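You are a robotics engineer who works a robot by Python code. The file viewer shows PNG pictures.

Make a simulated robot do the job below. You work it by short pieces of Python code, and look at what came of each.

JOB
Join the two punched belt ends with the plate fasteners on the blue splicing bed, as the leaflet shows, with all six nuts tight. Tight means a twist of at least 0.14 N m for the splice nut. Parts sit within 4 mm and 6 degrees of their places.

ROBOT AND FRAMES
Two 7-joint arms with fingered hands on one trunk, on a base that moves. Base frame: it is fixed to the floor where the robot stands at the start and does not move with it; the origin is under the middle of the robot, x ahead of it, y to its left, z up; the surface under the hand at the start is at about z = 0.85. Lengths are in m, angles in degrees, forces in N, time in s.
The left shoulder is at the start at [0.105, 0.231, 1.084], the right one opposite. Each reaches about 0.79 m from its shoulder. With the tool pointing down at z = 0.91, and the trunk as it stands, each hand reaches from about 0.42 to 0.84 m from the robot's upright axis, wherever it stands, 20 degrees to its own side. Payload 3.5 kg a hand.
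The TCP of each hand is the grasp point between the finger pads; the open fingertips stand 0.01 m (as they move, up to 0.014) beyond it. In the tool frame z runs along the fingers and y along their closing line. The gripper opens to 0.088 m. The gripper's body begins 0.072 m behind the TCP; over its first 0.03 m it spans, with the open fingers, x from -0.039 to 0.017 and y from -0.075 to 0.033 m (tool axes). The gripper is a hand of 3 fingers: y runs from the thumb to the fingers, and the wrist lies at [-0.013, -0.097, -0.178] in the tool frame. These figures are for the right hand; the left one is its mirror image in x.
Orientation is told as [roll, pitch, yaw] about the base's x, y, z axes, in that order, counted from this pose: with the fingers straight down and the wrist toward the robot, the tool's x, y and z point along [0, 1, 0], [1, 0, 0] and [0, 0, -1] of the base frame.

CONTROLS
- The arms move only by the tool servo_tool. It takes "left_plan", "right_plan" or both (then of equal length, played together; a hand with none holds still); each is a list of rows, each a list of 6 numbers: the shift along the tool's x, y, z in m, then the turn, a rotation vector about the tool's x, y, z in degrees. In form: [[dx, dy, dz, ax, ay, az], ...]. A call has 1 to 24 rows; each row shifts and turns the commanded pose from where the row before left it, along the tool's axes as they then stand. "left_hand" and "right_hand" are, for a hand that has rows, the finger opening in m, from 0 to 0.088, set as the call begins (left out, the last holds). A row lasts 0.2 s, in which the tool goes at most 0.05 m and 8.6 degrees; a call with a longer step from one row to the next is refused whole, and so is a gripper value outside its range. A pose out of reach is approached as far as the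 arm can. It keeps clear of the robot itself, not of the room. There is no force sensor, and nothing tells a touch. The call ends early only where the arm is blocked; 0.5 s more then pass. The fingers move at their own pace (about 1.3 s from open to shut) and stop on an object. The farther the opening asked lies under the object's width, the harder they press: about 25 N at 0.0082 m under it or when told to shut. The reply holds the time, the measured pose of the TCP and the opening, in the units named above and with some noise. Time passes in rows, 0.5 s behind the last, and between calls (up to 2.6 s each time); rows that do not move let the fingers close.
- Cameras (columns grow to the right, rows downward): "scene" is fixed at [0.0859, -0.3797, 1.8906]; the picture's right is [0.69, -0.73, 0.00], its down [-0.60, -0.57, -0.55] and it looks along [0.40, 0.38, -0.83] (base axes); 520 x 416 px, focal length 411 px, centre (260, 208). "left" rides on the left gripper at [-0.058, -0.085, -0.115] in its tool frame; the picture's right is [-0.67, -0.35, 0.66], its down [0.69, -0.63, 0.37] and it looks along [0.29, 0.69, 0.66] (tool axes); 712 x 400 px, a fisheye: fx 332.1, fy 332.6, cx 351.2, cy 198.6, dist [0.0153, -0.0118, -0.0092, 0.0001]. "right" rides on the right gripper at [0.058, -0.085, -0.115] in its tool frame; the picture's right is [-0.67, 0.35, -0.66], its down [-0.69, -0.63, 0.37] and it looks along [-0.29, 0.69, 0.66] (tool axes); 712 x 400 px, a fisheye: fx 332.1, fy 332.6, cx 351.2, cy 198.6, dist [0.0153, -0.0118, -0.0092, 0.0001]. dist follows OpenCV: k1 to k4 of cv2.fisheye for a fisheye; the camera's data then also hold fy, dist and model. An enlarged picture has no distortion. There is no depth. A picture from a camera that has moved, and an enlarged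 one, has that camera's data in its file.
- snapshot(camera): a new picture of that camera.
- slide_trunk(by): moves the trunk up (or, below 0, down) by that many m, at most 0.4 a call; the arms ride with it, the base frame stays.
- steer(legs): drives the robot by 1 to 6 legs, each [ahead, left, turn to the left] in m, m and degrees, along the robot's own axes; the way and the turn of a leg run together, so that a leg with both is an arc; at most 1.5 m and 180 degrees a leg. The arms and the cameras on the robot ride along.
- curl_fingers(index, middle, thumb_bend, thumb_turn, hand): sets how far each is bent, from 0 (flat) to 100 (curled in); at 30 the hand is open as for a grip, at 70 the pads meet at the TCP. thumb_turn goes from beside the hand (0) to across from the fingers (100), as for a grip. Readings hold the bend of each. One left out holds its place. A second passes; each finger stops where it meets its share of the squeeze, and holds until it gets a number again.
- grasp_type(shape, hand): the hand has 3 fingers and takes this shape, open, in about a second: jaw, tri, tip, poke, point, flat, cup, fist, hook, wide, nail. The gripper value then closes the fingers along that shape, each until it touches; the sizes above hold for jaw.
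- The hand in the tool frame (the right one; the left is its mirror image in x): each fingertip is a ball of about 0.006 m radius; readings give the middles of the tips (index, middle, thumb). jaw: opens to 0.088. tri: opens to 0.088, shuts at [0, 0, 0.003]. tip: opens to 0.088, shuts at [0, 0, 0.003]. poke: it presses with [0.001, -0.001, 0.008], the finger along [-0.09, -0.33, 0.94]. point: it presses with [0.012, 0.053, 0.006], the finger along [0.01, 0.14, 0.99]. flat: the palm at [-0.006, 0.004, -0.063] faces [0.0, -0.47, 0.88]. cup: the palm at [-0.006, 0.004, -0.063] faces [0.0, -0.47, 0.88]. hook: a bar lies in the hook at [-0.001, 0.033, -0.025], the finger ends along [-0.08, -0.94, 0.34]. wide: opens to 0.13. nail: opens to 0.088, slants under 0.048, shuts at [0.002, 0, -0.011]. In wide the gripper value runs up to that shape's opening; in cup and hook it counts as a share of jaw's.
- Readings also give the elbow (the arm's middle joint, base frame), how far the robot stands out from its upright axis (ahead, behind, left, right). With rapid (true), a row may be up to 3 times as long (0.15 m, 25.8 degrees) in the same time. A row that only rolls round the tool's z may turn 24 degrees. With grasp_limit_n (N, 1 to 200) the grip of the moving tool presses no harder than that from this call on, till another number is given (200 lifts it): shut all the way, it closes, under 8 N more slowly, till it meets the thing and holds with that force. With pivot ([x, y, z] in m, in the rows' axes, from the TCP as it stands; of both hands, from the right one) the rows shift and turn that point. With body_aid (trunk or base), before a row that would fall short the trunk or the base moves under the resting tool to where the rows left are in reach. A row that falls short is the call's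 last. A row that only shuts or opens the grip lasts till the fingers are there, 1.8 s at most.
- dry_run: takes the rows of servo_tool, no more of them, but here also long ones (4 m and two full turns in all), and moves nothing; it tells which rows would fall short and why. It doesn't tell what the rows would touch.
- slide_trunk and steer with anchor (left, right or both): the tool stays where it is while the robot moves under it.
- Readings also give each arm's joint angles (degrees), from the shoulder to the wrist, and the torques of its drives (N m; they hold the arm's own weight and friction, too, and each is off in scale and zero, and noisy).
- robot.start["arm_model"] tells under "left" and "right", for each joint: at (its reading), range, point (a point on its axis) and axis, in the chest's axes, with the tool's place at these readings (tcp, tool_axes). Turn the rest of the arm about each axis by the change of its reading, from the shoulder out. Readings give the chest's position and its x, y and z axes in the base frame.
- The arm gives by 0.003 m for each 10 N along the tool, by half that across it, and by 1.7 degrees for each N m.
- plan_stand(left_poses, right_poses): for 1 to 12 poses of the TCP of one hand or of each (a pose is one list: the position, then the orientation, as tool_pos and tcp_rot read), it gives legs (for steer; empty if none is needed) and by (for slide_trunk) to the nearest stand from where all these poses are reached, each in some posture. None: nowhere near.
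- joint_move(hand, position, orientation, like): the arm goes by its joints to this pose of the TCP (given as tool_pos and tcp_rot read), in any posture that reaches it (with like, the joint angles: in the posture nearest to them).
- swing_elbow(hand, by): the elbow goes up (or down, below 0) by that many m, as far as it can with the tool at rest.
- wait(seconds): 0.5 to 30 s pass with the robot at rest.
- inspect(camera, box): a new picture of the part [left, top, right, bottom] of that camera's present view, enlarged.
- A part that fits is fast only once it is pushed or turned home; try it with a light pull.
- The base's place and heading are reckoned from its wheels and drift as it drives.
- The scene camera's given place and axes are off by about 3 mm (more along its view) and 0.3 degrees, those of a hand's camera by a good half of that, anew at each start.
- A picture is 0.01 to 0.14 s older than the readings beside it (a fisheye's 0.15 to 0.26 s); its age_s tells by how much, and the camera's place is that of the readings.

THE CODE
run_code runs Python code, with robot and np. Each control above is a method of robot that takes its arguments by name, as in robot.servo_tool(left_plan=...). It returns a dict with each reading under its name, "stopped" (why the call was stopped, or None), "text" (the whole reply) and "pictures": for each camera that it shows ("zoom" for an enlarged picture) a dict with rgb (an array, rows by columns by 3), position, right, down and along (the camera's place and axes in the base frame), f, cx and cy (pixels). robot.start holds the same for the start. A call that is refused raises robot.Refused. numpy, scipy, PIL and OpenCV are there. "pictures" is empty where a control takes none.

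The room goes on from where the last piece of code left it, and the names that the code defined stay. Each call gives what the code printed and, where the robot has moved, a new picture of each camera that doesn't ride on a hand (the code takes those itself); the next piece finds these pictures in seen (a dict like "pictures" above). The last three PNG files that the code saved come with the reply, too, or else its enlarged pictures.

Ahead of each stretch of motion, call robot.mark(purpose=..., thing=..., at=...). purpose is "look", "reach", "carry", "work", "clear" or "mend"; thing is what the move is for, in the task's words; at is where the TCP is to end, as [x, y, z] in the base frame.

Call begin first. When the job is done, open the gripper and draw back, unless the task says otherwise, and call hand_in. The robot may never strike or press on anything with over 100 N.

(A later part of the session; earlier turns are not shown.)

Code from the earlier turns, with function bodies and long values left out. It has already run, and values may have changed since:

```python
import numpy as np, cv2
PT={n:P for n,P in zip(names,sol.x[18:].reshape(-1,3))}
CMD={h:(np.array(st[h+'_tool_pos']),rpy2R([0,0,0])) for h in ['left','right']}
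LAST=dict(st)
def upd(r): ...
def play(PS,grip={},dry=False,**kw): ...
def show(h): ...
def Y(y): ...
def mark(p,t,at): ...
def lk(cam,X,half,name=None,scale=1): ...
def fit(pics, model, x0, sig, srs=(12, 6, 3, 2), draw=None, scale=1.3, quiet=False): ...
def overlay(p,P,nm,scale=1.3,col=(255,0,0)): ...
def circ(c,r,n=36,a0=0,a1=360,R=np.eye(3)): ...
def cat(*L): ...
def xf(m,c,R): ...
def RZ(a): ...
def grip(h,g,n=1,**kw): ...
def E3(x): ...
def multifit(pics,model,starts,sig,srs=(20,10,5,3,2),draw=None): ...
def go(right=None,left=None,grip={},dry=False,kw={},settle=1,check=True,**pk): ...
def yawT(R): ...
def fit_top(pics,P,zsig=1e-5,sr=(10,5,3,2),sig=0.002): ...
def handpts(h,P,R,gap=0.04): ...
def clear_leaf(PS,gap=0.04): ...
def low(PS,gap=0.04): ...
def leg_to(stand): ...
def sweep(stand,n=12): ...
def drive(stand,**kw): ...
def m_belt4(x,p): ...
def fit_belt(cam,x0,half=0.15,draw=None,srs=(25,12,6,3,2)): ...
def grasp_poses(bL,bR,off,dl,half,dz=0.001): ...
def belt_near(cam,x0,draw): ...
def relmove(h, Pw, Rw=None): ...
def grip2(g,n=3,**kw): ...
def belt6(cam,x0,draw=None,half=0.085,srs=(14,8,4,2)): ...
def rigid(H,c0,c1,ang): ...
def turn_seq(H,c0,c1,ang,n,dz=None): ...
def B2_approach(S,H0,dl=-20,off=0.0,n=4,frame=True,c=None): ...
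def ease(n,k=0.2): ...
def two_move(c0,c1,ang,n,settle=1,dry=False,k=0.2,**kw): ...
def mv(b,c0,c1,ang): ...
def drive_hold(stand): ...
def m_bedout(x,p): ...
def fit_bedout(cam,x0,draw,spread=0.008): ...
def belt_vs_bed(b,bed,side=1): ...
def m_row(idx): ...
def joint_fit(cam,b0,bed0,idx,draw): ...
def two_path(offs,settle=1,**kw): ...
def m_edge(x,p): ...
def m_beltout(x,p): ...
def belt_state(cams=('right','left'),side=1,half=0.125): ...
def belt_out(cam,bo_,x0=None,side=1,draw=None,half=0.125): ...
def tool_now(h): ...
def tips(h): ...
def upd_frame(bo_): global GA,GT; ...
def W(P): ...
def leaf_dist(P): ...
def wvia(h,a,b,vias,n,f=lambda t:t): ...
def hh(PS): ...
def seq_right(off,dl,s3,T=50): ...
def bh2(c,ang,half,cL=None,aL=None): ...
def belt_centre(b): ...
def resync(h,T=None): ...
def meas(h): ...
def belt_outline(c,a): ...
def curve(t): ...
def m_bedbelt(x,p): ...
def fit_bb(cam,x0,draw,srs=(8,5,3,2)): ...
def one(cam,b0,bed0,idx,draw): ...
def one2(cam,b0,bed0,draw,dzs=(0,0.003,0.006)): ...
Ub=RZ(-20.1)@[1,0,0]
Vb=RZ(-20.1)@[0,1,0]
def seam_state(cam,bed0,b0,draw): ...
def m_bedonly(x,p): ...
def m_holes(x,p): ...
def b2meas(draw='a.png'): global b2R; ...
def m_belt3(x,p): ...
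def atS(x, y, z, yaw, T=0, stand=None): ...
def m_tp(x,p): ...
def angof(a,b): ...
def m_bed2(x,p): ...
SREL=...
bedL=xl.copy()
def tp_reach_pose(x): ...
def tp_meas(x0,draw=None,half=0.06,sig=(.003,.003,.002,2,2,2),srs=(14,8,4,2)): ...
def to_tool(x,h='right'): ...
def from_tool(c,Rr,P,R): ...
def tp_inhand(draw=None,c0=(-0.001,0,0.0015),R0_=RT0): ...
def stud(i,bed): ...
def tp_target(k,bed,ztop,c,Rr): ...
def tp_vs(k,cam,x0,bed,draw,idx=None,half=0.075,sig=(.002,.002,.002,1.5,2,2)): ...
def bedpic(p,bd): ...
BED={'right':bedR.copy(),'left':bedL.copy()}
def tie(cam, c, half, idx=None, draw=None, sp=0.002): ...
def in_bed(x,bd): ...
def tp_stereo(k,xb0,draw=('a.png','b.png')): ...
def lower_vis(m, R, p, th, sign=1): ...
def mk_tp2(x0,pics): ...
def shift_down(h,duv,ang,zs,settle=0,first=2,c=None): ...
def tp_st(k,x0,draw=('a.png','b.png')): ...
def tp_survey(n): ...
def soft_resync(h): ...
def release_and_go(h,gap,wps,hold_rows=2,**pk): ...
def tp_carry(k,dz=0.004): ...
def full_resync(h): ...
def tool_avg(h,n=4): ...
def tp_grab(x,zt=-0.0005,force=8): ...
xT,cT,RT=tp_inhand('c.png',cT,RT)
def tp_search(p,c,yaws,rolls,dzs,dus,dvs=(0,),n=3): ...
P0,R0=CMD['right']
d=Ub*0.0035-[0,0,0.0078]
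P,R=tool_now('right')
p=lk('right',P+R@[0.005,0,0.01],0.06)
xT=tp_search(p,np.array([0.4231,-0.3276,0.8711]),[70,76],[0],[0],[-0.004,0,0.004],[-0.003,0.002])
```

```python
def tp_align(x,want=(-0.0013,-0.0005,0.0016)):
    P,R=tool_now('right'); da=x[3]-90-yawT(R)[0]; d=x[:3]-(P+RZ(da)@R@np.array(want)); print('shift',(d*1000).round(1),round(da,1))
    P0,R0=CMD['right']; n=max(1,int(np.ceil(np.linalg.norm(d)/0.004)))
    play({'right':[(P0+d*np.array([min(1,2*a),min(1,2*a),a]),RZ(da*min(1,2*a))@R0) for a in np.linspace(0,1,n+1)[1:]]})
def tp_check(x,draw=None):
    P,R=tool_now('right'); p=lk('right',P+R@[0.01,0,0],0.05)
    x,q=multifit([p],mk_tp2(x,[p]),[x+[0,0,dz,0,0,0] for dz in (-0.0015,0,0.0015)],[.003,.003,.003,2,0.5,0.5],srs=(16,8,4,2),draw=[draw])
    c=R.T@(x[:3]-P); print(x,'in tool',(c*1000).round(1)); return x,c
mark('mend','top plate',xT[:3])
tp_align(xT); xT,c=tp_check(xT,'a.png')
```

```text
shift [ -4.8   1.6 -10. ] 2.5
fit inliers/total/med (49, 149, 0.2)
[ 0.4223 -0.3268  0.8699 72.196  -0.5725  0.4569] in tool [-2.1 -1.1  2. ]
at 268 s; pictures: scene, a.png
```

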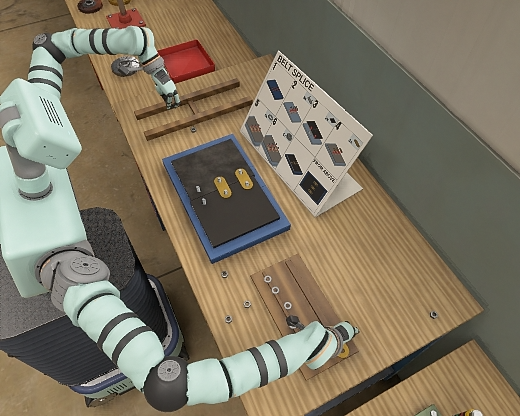

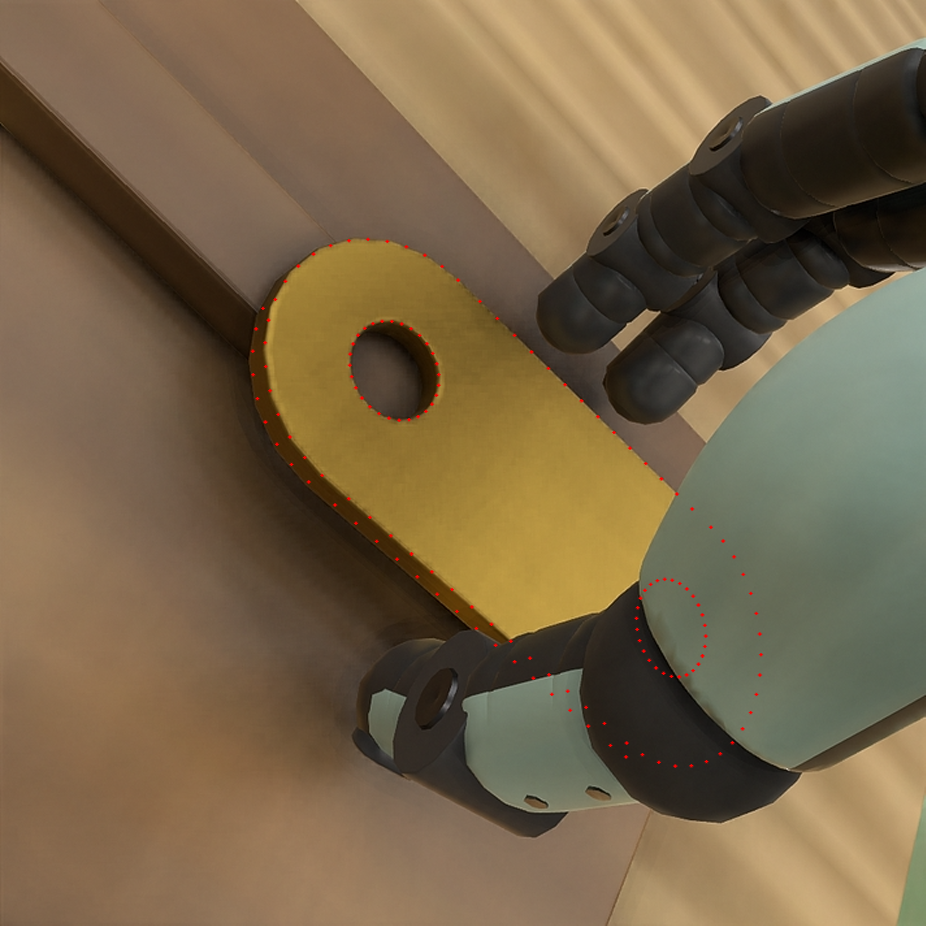

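```python
grip('right',0.0,n=1,grasp_limit_n=8)
xT,cT,RT=tp_inhand('c.png',c0=(-0.002,-0.0005,0.0018))
assert LAST['right_finger_gap']>0.027 and abs(xT[4])<4 and 0.0003<cT[2]<0.003
Pt,Rt=tp_target(0,BED['right'],0.918,cT,RT)
P0,R0=CMD['right']; P,R=tool_now('right'); Pt=Pt+(P0-P)
mark('carry','top plate',Pt)
go(right=[(P0+[0,0,0.075],R0),(Pt+[0,0,0.035]-Vb*0.01,Rt),(Pt,Rt)],v=0.04,v0=0.005,v1=0.004,acc=0.008,blend=0.04,settle=0)
P,R=tool_now('right'); print(LAST['right_finger_gap'])
def tp_st(k,x0,draw=('a.png','b.png')):
    c=(SREL[k]+SREL[k+3])/2
    ps=[tie('right',c+[-0.02 if k else 0.025,0.015,0],0.075),tie('left',c*[0.5,1,1],0.09)]
    m=mk_tp2(x0,ps); res=[]
    for dx,dy,dz in [(0,0,0),(0.0015,0,0),(-0.0015,0,0),(0,0.0015,0),(0,-0.0015,0),(0,0,0.0015),(0,0,-0.0015),(0,0,0.003),(0,0,-0.003)]:
        x,q=fit(ps,m,np.array(x0)+[dx,dy,dz,0,0,0],[.002,.002,.002,1.5,2,2],srs=(8,4,2),quiet=True); res.append((q[0],x))
    x,q=fit(ps,m,max(res,key=lambda t:t[0])[1],[.002,.002,.002,1.5,2,2],srs=(3,2,2),draw=draw)
    E=[x[:3]+E3(x)@[s*0.025,0,0]-SREL[i] for s,i in ((1,k),(-1,k+3))]
    print('plate',x,'hole-stud left',(E[0]*1000).round(1),'right',(E[1]*1000).round(1)); return x,E
xb,E=tp_st(0,in_bed(from_tool(cT,RT,P,R),BED['right']))
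```

```text
right t 271.1 [0.4227, -0.3256, 0.8726] [0.1, 0.0, -17.2] gap 0.029 err [ 1.2 -0.8  0.9] [ 0.18  0.09 -0.02]
[57.0, 57.0, 56.0, 100.0] [[0.0049, 0.0193, 0.0029], [-0.0089, 0.0197, 0.0033], [0.0001, -0.0224, 0.0018]]
fit inliers/total/med (50, 124, 0.19)
plate [ 0.4227 -0.3268  0.8695 72.4646 -0.4574 -0.0511] in tool [-2.  -0.7  2.5] tips [[6.9, -20.0, -0.5], [-6.9, -20.4, -1.0], [2.0, 21.7, 1.0]]
right t 278.5 [0.4793, 0.2246, 0.9198] [0.2, -0.3, -21.6] gap 0.0282 err [ 0.  -1.5  0.6] [ 0.14 -0.33  0.03]
0.0282
right tied [  0.546    0.2007   0.8799 -19.8956] (75, 144, 0.23)
left tied [  0.5488   0.1996   0.8817 -19.8062] (75, 144, 0.12)
fit inliers/total/med (142, 288, 0.29)
plate [-0.0717 -0.0008  0.0384 87.803   0.0807  0.0191] hole-stud left [-1.6 -0.4 10.4] right [-2.  -0.4 10.4]
at 280 s; pictures: scene, c.png, a.png, b.png
```

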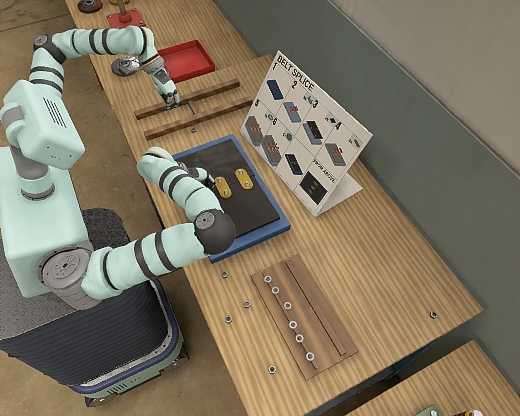

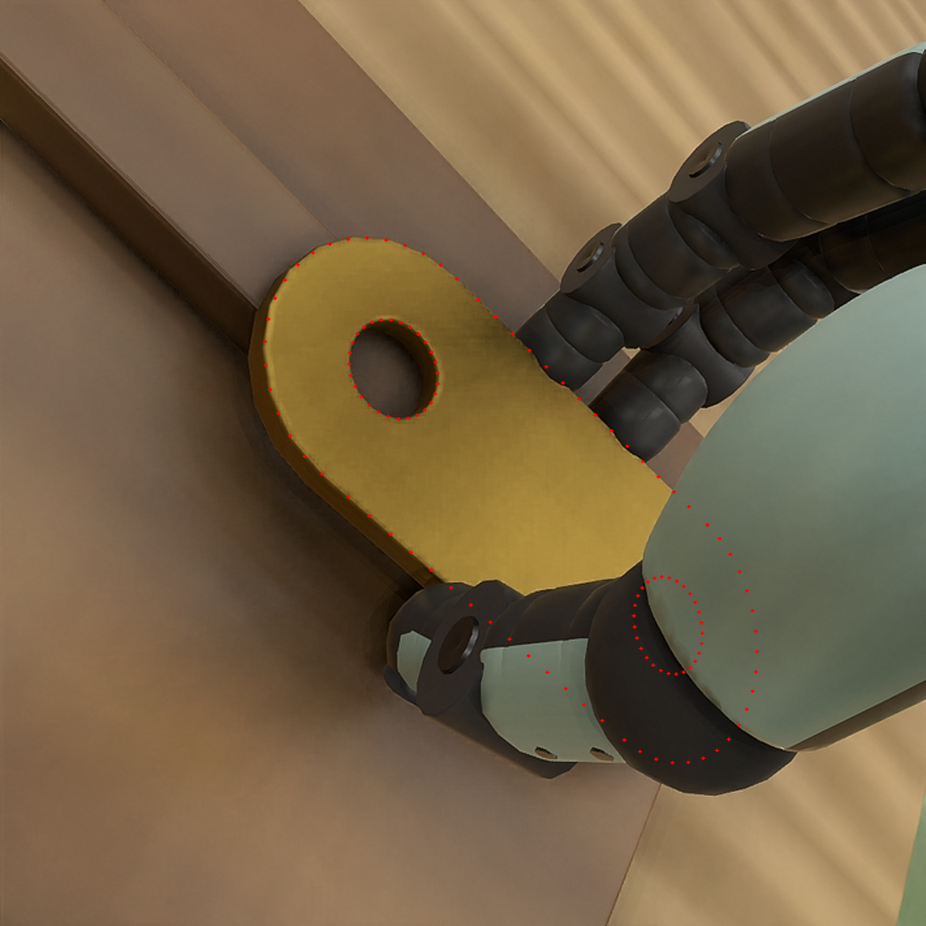

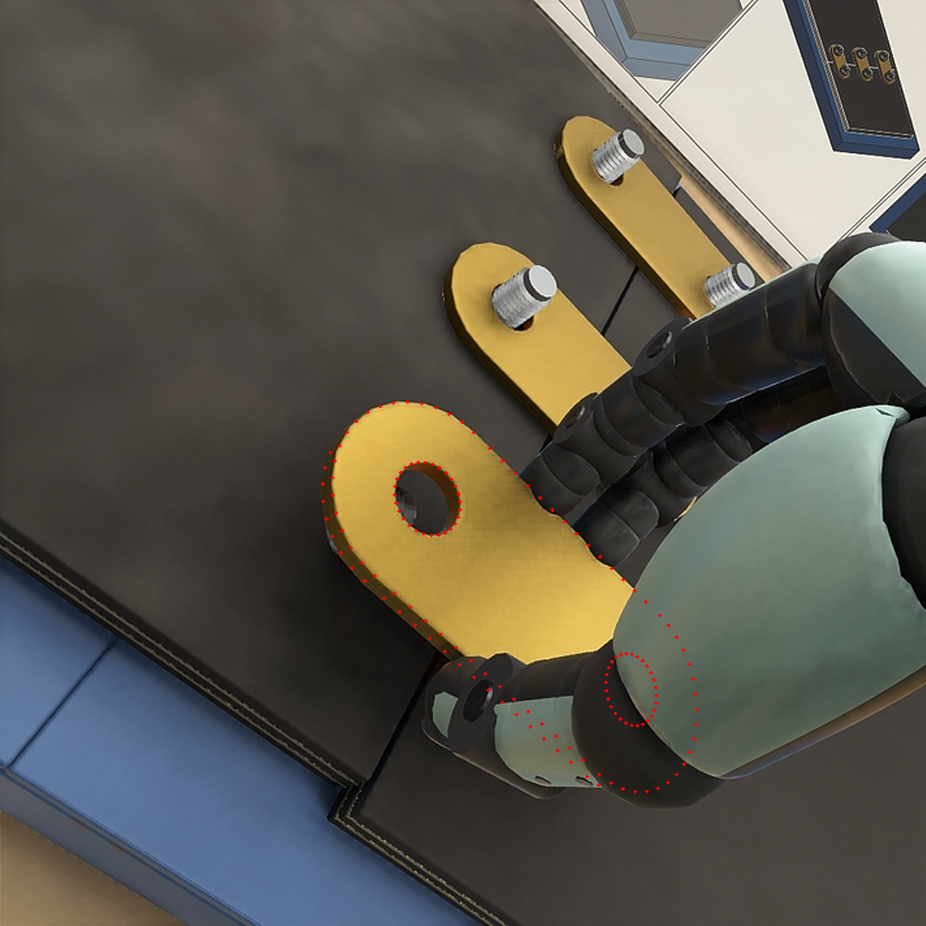

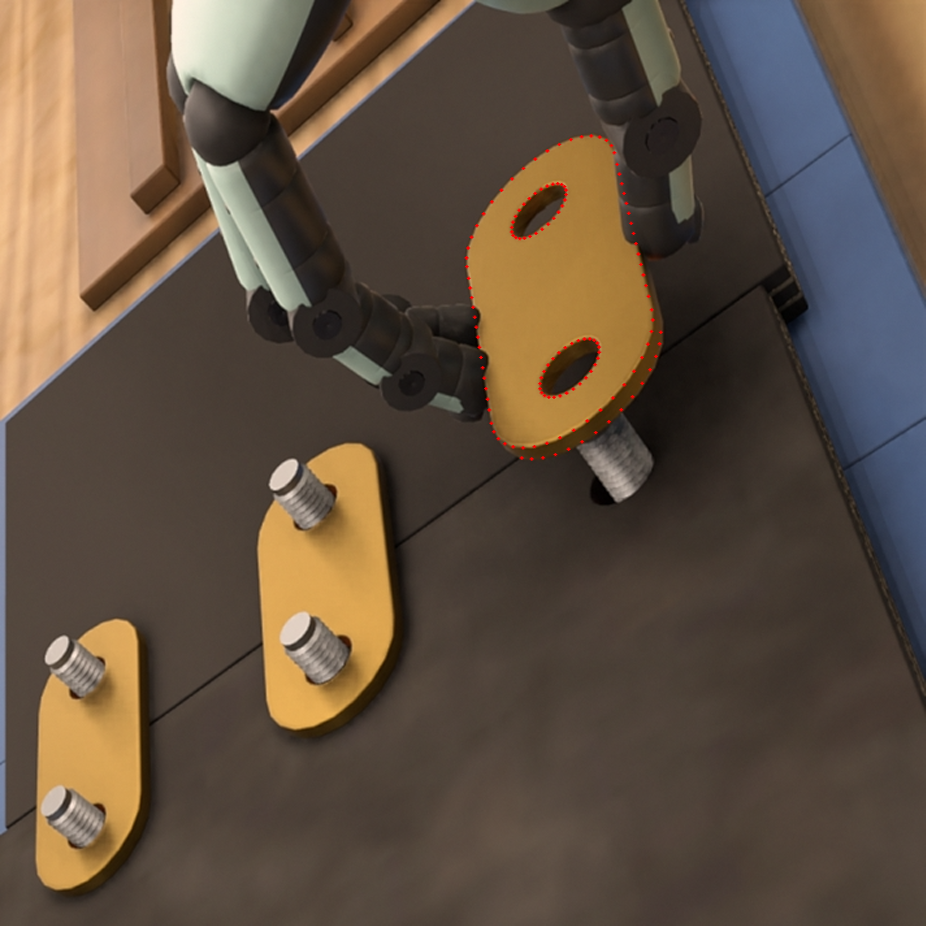

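```python
mark('carry','top plate',CMD['right'][0]-[0,0,0.0155])
shift_down('right',(0.0018,0.0005),0.45,[0.002,0.004,0.007,0.010,0.013,0.0155])
xb,E=tp_st(0,np.r_[-0.07,-0.0004,0.023,88.2,0,0])
```

```text
right t 281.8 [0.4825, 0.2267, 0.9038] [0.1, -0.1, -21.1] gap 0.0282 err [ 1.1 -0.7 -0.7] [ 0.13 -0.29  0.08]
right tied [  0.5467   0.2011   0.8786 -19.9816] (76, 144, 0.16)
left tied [  0.5489   0.1996   0.8816 -20.0923] (117, 144, 0.2)
fit inliers/total/med (89, 288, 0.25)
plate [-0.0699  0.      0.0224 88.5809  0.582  -0.0169] hole-stud left [-0.2  0.4 -5.6] right [ 0.1  0.4 -5.6]
at 284 s; pictures: scene, a.png, b.png
```

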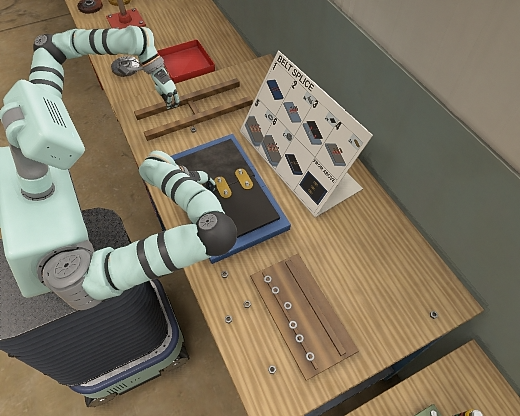

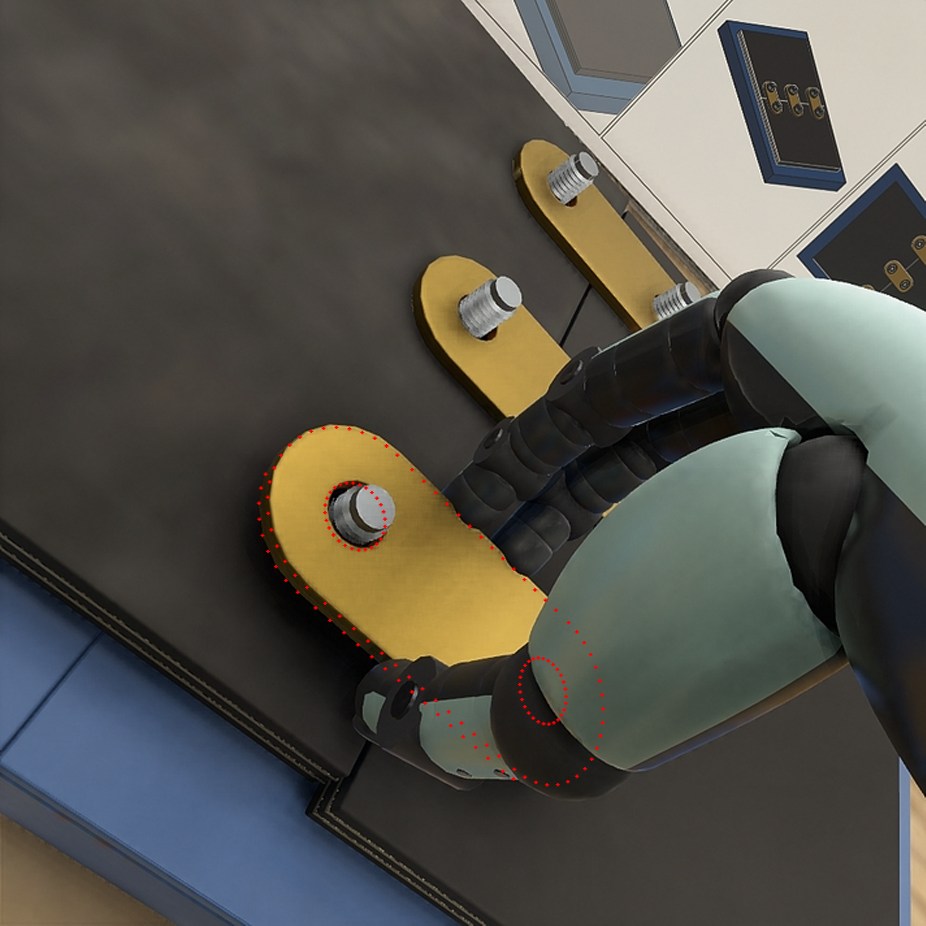

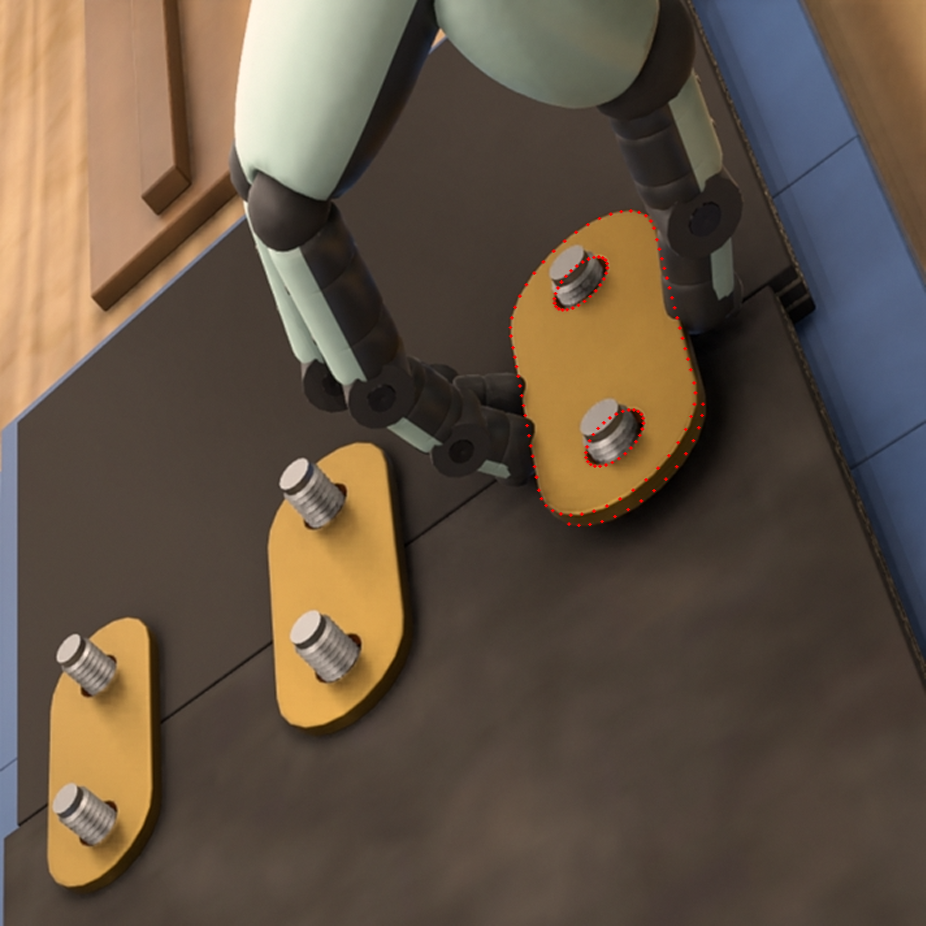

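```python
full_resync('right'); upd_frame(np.r_[0.5467,0.2005,0.8795,-20.0])
P0,R0=CMD['right']; R1=Y(yawT(R0)[0])
w1=W(PT['W1']); Ph=w1+[0,0,0.04]
mark('reach','washer',Ph)
release_and_go('right',0.046,[(P0+[0,0,0.05],R1),(Ph+[0,0,0.035]+Vb*0.03,Y(-20)),(Ph,Y(-20))],v=0.045,v0=0.012,v1=0.008,acc=0.011,blend=0.035)
r=upd(robot.grasp_type(shape='nail',hand='right')); show('right'); print(LAST['right_fingertips'])
pW=lk('right',w1-Vb*0.015,0.055,'a.png')
pl=lk('left',stud(1,bedL)-Vb*0.025,0.11,'b.png')
```

```text
13 rows: ['every row is in reach']
right t 290.6 [0.4265, -0.0911, 0.9098] [0.0, 0.2, -20.0] gap 0.0458 err [-1.8 -1.   2.5] [ 0.14  0.15 -0.  ]
right t 291.6 [0.4264, -0.0912, 0.9099] [0.0, 0.2, -20.0] gap 0.0854 err [-1.9 -1.1  2.5] [ 0.15  0.13 -0.02]
[[0.0002, 0.047, 0.003], [-0.0088, -0.0033, -0.0351], [-0.0003, -0.0501, 0.0016]]
at 292 s; pictures: scene, a.png, b.png
```

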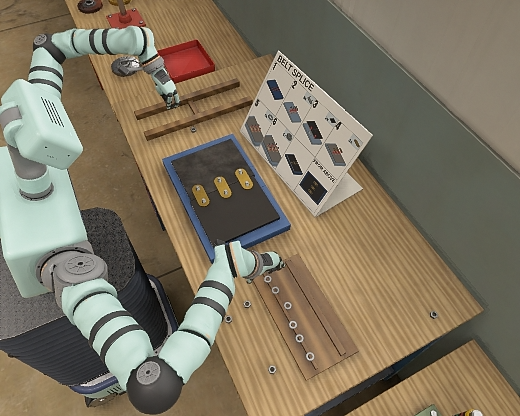

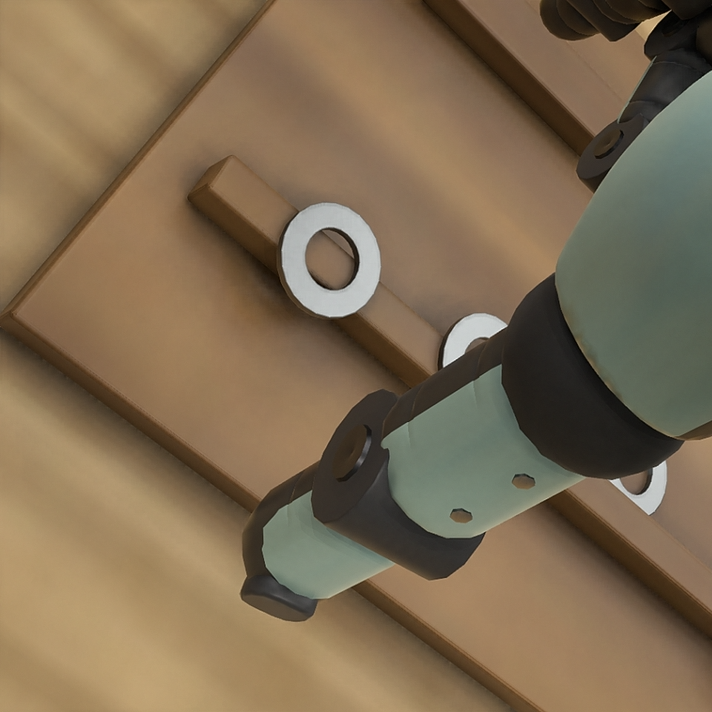

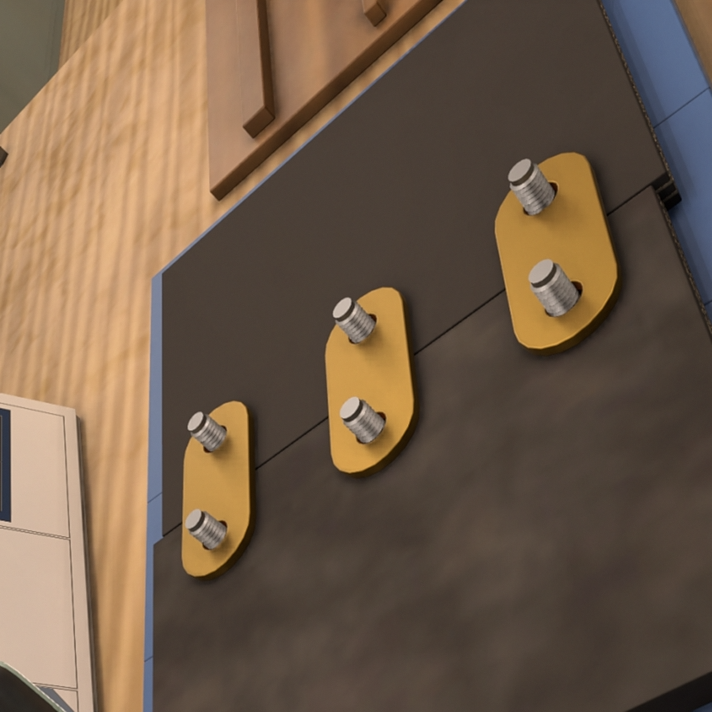

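```python
WR,WH,WT=0.01,0.0055,0.002
def m_w(x,p):
    r=x[6] if len(x)>6 else WR; rh=x[7] if len(x)>7 else WH
    return xf(cat(circ([0,0,0],r,40),circ([0,0,0],rh,28)),x[:3],E3(x))
x,q=multifit([pW],m_w,[np.r_[w1+[dx,dy,0],0,0,0,WR,WH] for dx in (-0.003,0,0.003) for dy in (-0.003,0,0.003)],[.004,.004,.0001,1e-3,0.3,0.3,0.001,0.001],srs=(20,10,5,3,2),draw=['a.png']); print(x,w1)
xW=x[:6]; WRm,WHm=x[6],x[7]
```

```text
fit inliers/total/med (59, 68, 0.08)
[ 0.429  -0.0933  0.8686 -0.     -0.0153  0.0632  0.0099  0.0054] [ 0.4289 -0.0913  0.8686]
at 292 s; pictures: a.png
```

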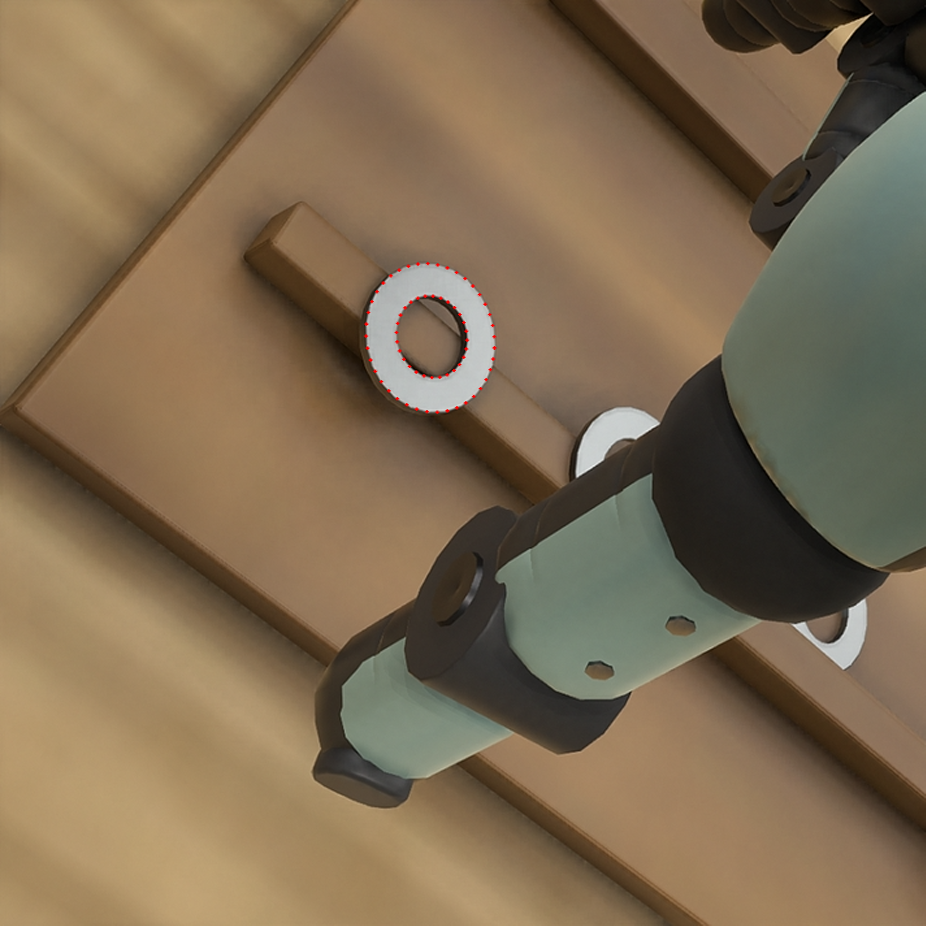

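```python
WR,WH=0.00995,0.00543
NT=np.array([0.001,-0.0008,-0.011])   # middle between the nail tips, tool frame
full_resync('right'); P0,R0=CMD['right']; R1=Y(-20)
Pg=np.r_[xW[:2],0.8666+0.0045]-R1@NT
mark('reach','washer',Pg)
go(right=[(np.r_[Pg[:2],Pg[2]+0.02],R1),(Pg,R1)],grip={'right':0.032},v=0.011,v0=0.005,v1=0.003,acc=0.005,blend=0.01,settle=0)
print(LAST['right_fingertips'])
def w_meas(x0,draw=None,half=0.035,sig=(.003,.003,.001,1e-3,0.5,0.5),srs=(25,12,6,3,2),h='right'):
    p=lk(h,x0[:3],half); x,q=multifit([p],m_w,[np.array(x0)+[dx,dy,0,0,0,0] for dx,dy in ((0,0),(.002,0),(-.002,0),(0,.002),(0,-.002))],sig,srs=srs,draw=[draw])
    P,R=tool_now(h); print('washer',x,'in tool rel. tips',((R.T@(x[:3]-P)-NT)*1000).round(1)); return x,p
xW,p=w_meas(xW,'a.png')
```

```text
right t 295.8 [0.4285, -0.0929, 0.8588] [-0.1, -0.2, -20.0] gap 0.0359 err [-0.   1.5 -1.8] [-0.18 -0.19  0.01]
[[0.0005, 0.021, -0.0106], [-0.0072, -0.0032, -0.0402], [0.0012, -0.027, -0.0106]]
fit inliers/total/med (55, 68, 0.23)
washer [ 0.4296 -0.093   0.8672  0.      0.1144 -0.3002] in tool rel. tips [-1.   0.8  2.4]
at 297 s; pictures: scene, a.png
```

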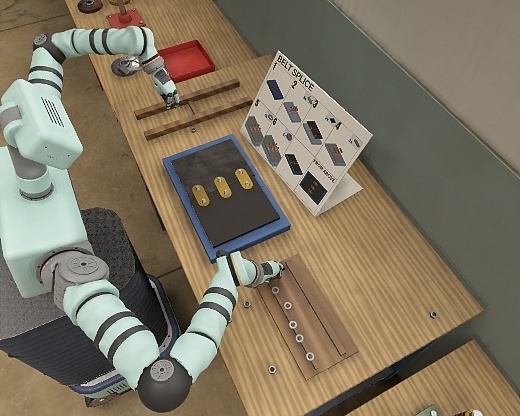

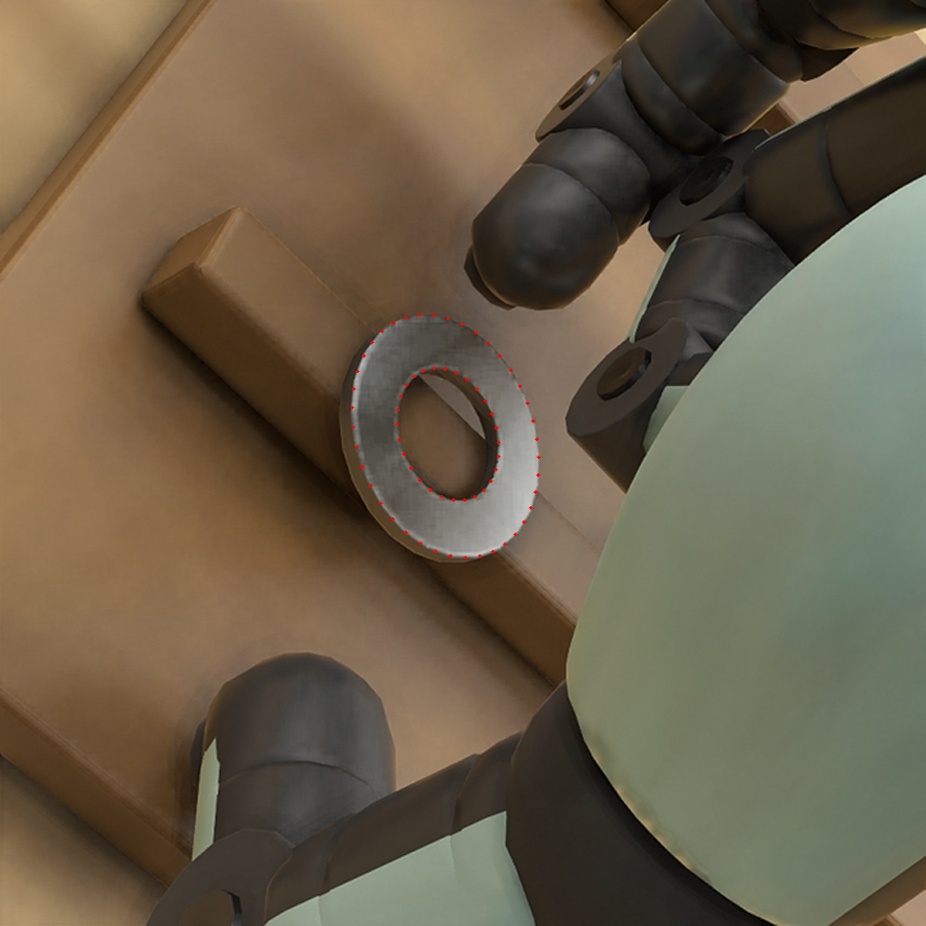

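```python
def nudge(h,x,want,tol=0.0007):
    P,R=tool_now(h); e=(R.T@(x[:3]-P)-NT)-np.array(want); P0,R0=CMD[h]
    if np.abs(e).max()>tol: play({h:[(P0+R@e,R0)]})
    return e
nudge('right',xW,(0,0,0.0014))
xW,p=w_meas(xW,None,srs=(10,5,3,2))
grip('right',0.0,n=3,grasp_limit_n=5)
def w_inhand(c0,draw=None,h='right',tilts=((0,0),),half=0.03):
    P,R=tool_now(h); p=lk(h,P+R@NT,half); y=yawT(R)[0]
    st_=[np.r_[P+R@(NT+np.array(c0)+d),y,a,b] for d in ([0,0,0],[0,0,-0.002],[0,0,0.002],[0.002,0,0],[-0.002,0,0],[0,0.002,0],[0,-0.002,0]) for a,b in tilts]
    x,q=multifit([p],m_w,st_,[.002,.002,.002,1e-3,8,8],srs=(25,12,6,3,2),draw=[draw])
    c=R.T@(x[:3]-P)-NT; print('washer',x,'rel. tips',(c*1000).round(1)); return x,c
xW,cW=w_inhand((0,0,0.0014),'a.png')
```

```text
fit inliers/total/med (52, 68, 0.16)
washer [ 0.4296 -0.0932  0.867   0.     -0.1037 -0.1459] in tool rel. tips [0.2 0.3 1.7]
right t 302.6 [0.4296, -0.0945, 0.8582] [-0.2, -0.2, -20.0] gap 0.0091 err [ 0.2  1.  -1.2] [-0.26 -0.16  0.06]
[75.0, 99.0, 50.0, 100.0] [[0.003, 0.0068, -0.0122], [-0.0074, -0.0027, -0.0466], [0.0021, -0.0119, -0.0138]]
fit inliers/total/med (3, 68, 0.02)
washer [  0.4293  -0.093    0.8649 -19.9358  -6.1198  10.0321] rel. tips [ 0.3 -0.4  4.1]
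at 303 s; pictures: scene, a.png
```

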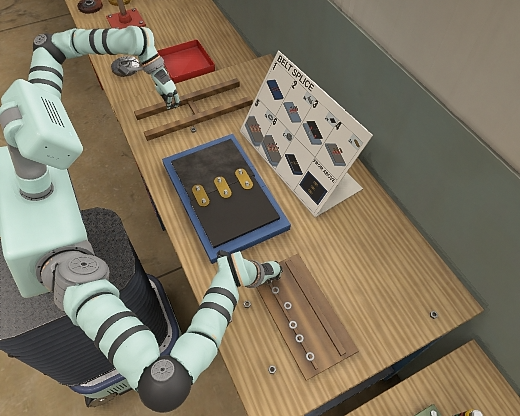

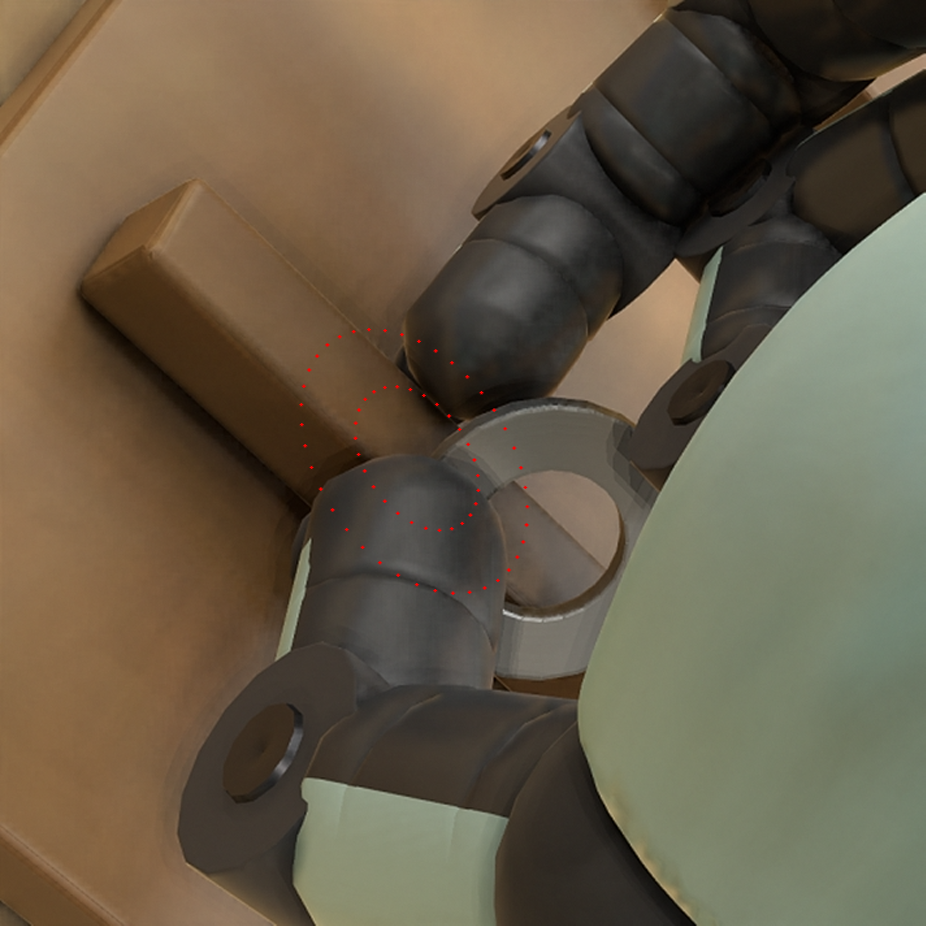

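```python
P,R=tool_now('right'); p=lk('right',P+R@(NT+[-0.008,0,0]),0.03)
def w_search(p,c,offs,tilts,n=4,sig=(.003,.003,.003,1e-3,15,15)):
    res=[]
    for o in offs:
        for a,b in tilts:
            try: x,q=fit([p],m_w,np.r_[np.array(c)+o,-20,a,b],sig,srs=(40,20,10,5,3,2),quiet=True); res.append((q[0],x))
            except Exception as e: pass
    res.sort(key=lambda t:-t[0])
    for r_ in res[:n]: print(r_)
    return res[0][1]
w0=np.array([0.4296,-0.0932,0.867])
x=w_search(p,w0,[-Vb*a+Ub*b+[0,0,z] for a in (0.006,0.011) for b in (-0.002,0.002) for z in (0,0.005)],[(0,-30),(-30,-30),(0,-50),(-30,0),(-30,-50)])
overlay(p,m_w(x,p)[0],'a.png'); print((RZ(20)@(x[:3]-w0)*1000).round(1),'normal',RZ(20)@E3(x)[:,2])
ps_=lk('scene',PT['W1'],0.06,'c.png'); pl=lk('left',w0,0.06,'b.png')
```

```text
(23, array([  0.4242,  -0.097 ,   0.8735, -20.    ,   7.8423, -36.2228]))
(22, array([  0.4246,  -0.0975,   0.8731, -20.    ,   7.5929, -35.6815]))
(21, array([  0.4263,  -0.1004,   0.8704, -20.    , -47.2041, -48.7742]))
(20, array([  0.4257,  -0.0987,   0.8713, -20.    , -54.497 , -46.091 ]))
[-3.7 -5.4  6.5] normal [-0.5854 -0.1364  0.7992]
at 307 s; pictures: a.png, c.png, b.png
```

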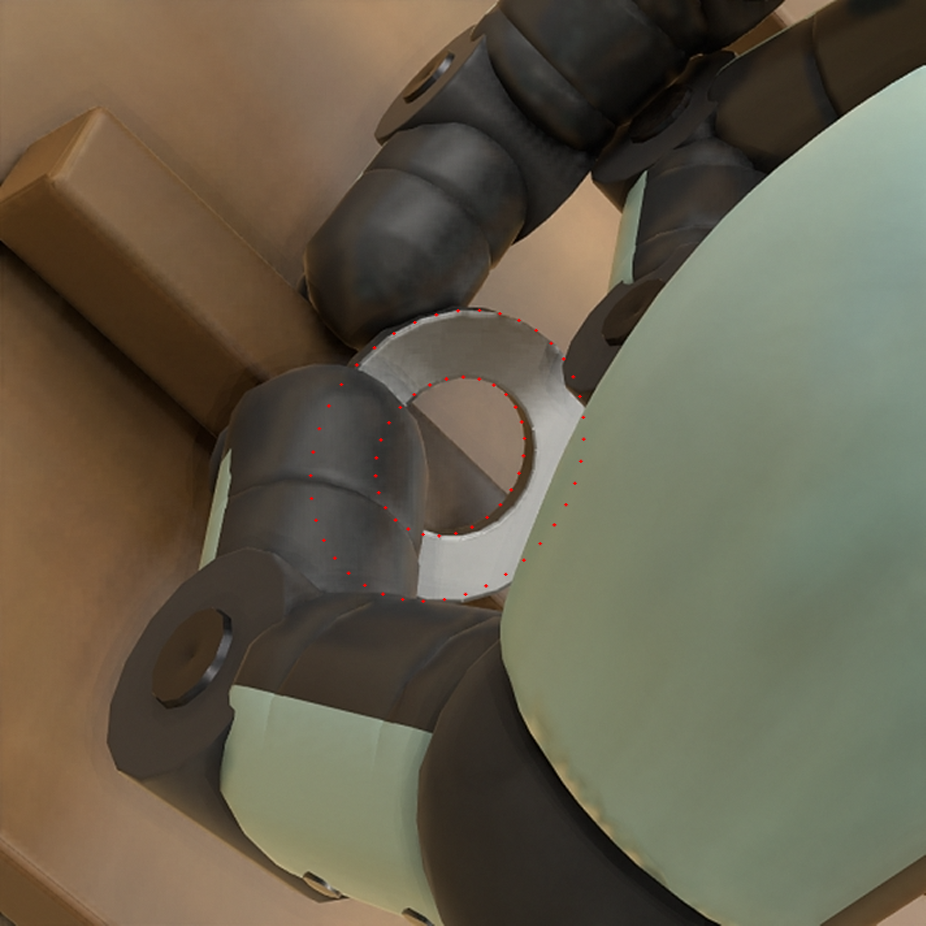

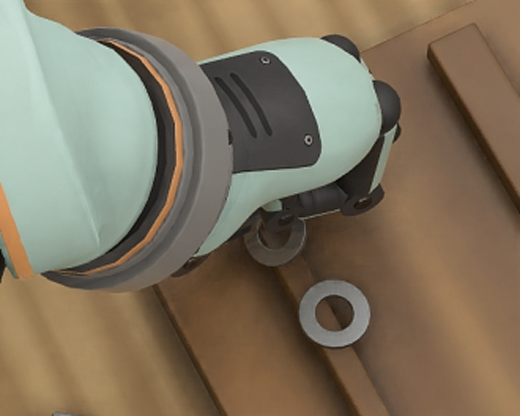

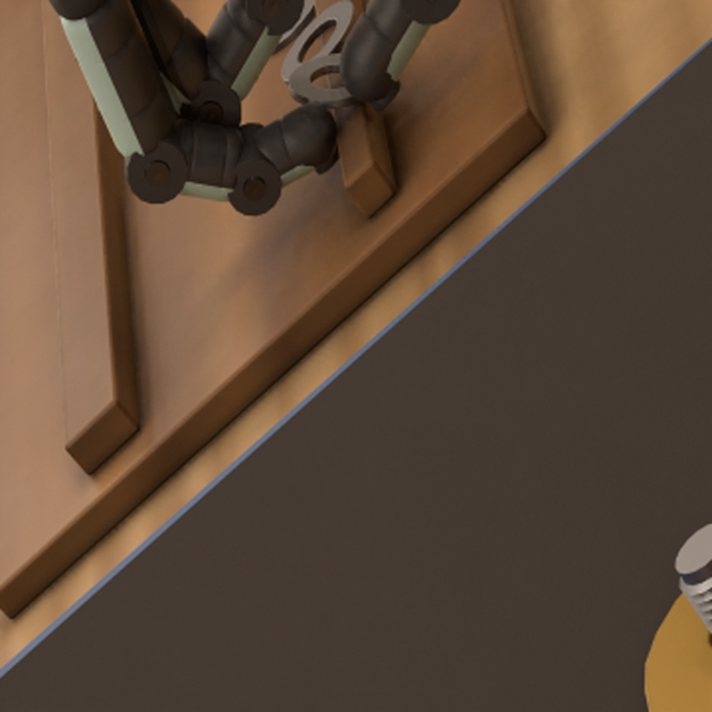

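```python
mark('mend','washer',CMD['right'][0])
grip('right',0.032,n=2)
P,R=tool_now('right'); p=lk('right',P+R@(NT+[-0.004,0,0]),0.04,'a.png')
ps_=lk('scene',PT['W1'],0.06,'c.png'); pl=lk('left',w0,0.06,'b.png')
```

```text
right t 308.6 [0.4292, -0.0944, 0.8581] [-0.2, -0.2, -20.0] gap 0.0309 err [ 0.4  0.8 -0.7] [-0.24 -0.11  0.02]
[65.0, 93.0, 47.0, 100.0] [[0.0008, 0.0223, -0.0098], [-0.0073, -0.0038, -0.0399], [0.0004, -0.0217, -0.0112]]
at 309 s; pictures: scene, a.png, c.png, b.png
```

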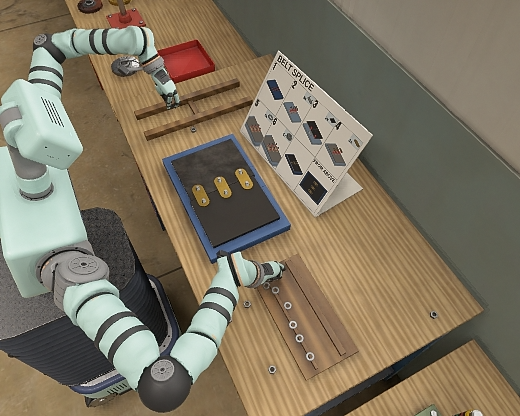

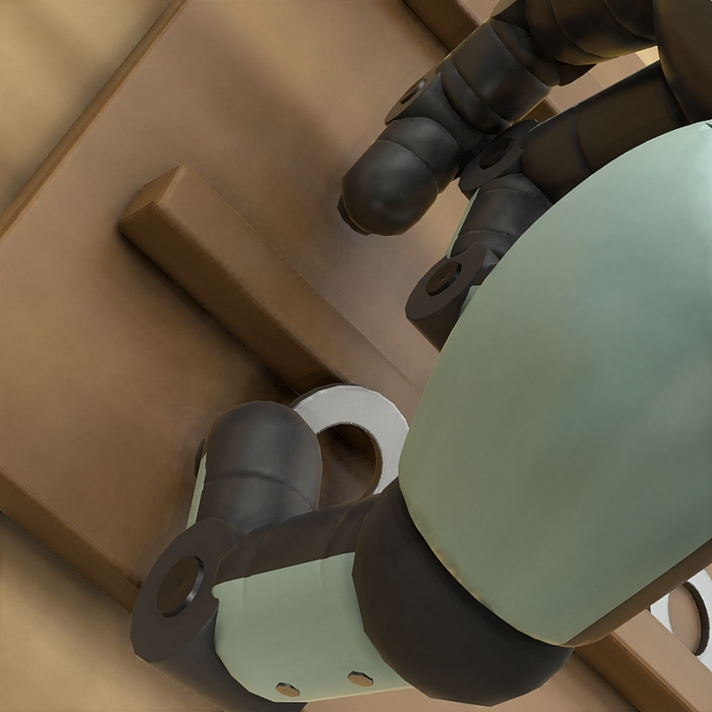

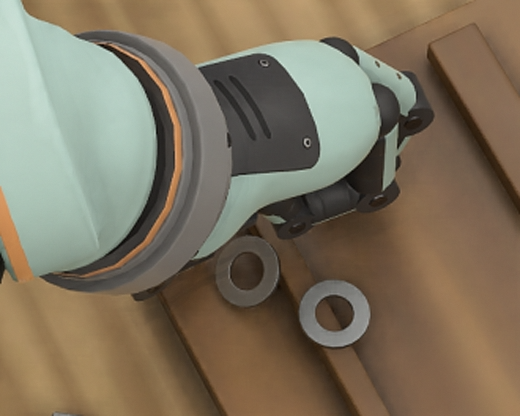

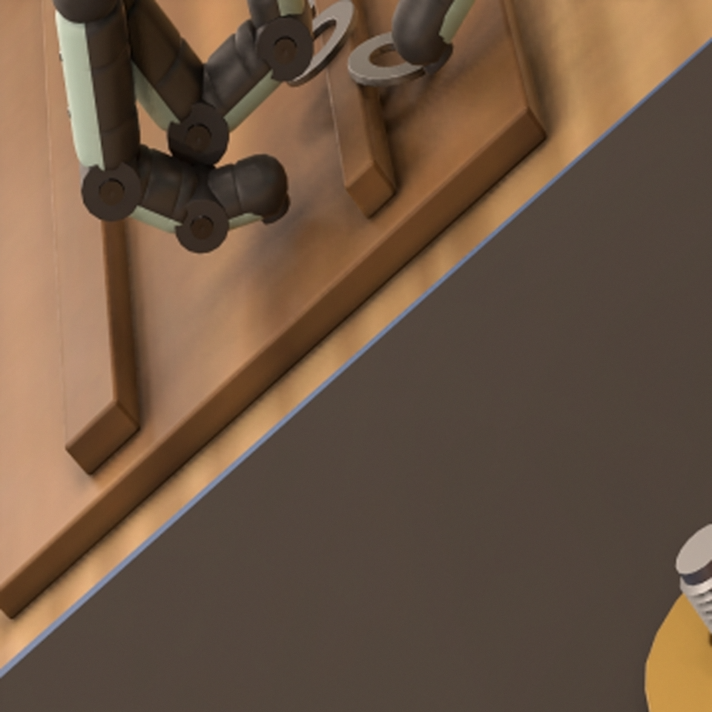

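```python
P,R=tool_now('right'); p=lk('right',P+R@(NT+[-0.006,-0.01,0]),0.035)
pl=lk('left',w0,0.05); ps_=lk('scene',PT['W1'],0.05)
# bring the scene picture into the readings frame
def scene_pic(p):
    q=dict(p); q['position']=W(p['position'])
    for k in ('right','down','along'): q[k]=RZ(GA)@np.array(p[k])
    return q
psW=scene_pic(ps_)
x=w_search(psW,w0,[-Vb*a+Ub*b+[0,0,-0.003] for a in (0.005,0.009) for b in (-0.009,-0.013)],[(0,-25)],sig=(.003,.003,.0005,1e-3,5,5))
overlay(psW,m_w(x,psW)[0],'c.png'); print((RZ(20)@(x[:3]-w0)*1000).round(1))
x=w_search(p,x[:3],[Vb*a+Ub*b for a in (-0.002,0,0.002) for b in (-0.002,0,0.002)],[(0,-25),(0,-32)],sig=(.003,.003,.001,1e-3,3,8))
overlay(p,m_w(x,p)[0],'a.png'); print((RZ(20)@(x[:3]-w0)*1000).round(1),'normal',RZ(20)@E3(x)[:,2])
xW1=x
pl=lk('left',P+[0,0,0.02],0.07,'b.png'); print(pl['position'],pl['f'])
```

```text
(45, array([  0.4136,  -0.1   ,   0.8639, -20.    ,  -1.0993, -30.6657]))
(22, array([  0.4182,  -0.0979,   0.864 , -20.    , -13.3297, -41.5761]))
(18, array([  0.4153,  -0.0995,   0.864 , -20.    ,   9.0549, -62.3471]))
(12, array([  0.4183,  -0.0985,   0.864 , -20.    ,  -2.481 , -37.4347]))
[-12.7 -11.8  -3.1]
(17, array([  0.4138,  -0.1019,   0.8644, -20.    ,  -0.3442, -27.6239]))
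(16, array([  0.4045,  -0.0796,   0.886 , -20.    ,  21.5812, -57.7126]))
(14, array([  0.4131,  -0.1018,   0.8658, -20.    ,  23.7308, -16.1799]))
(13, array([  0.4155,  -0.1054,   0.8618, -20.    ,   5.0343,  -9.0069]))
[-11.9 -13.6  -2.6] normal [-0.4637  0.006   0.886 ]
[0.5374 0.558  1.1205] 2656.1
at 314 s; pictures: c.png, a.png, b.png
```

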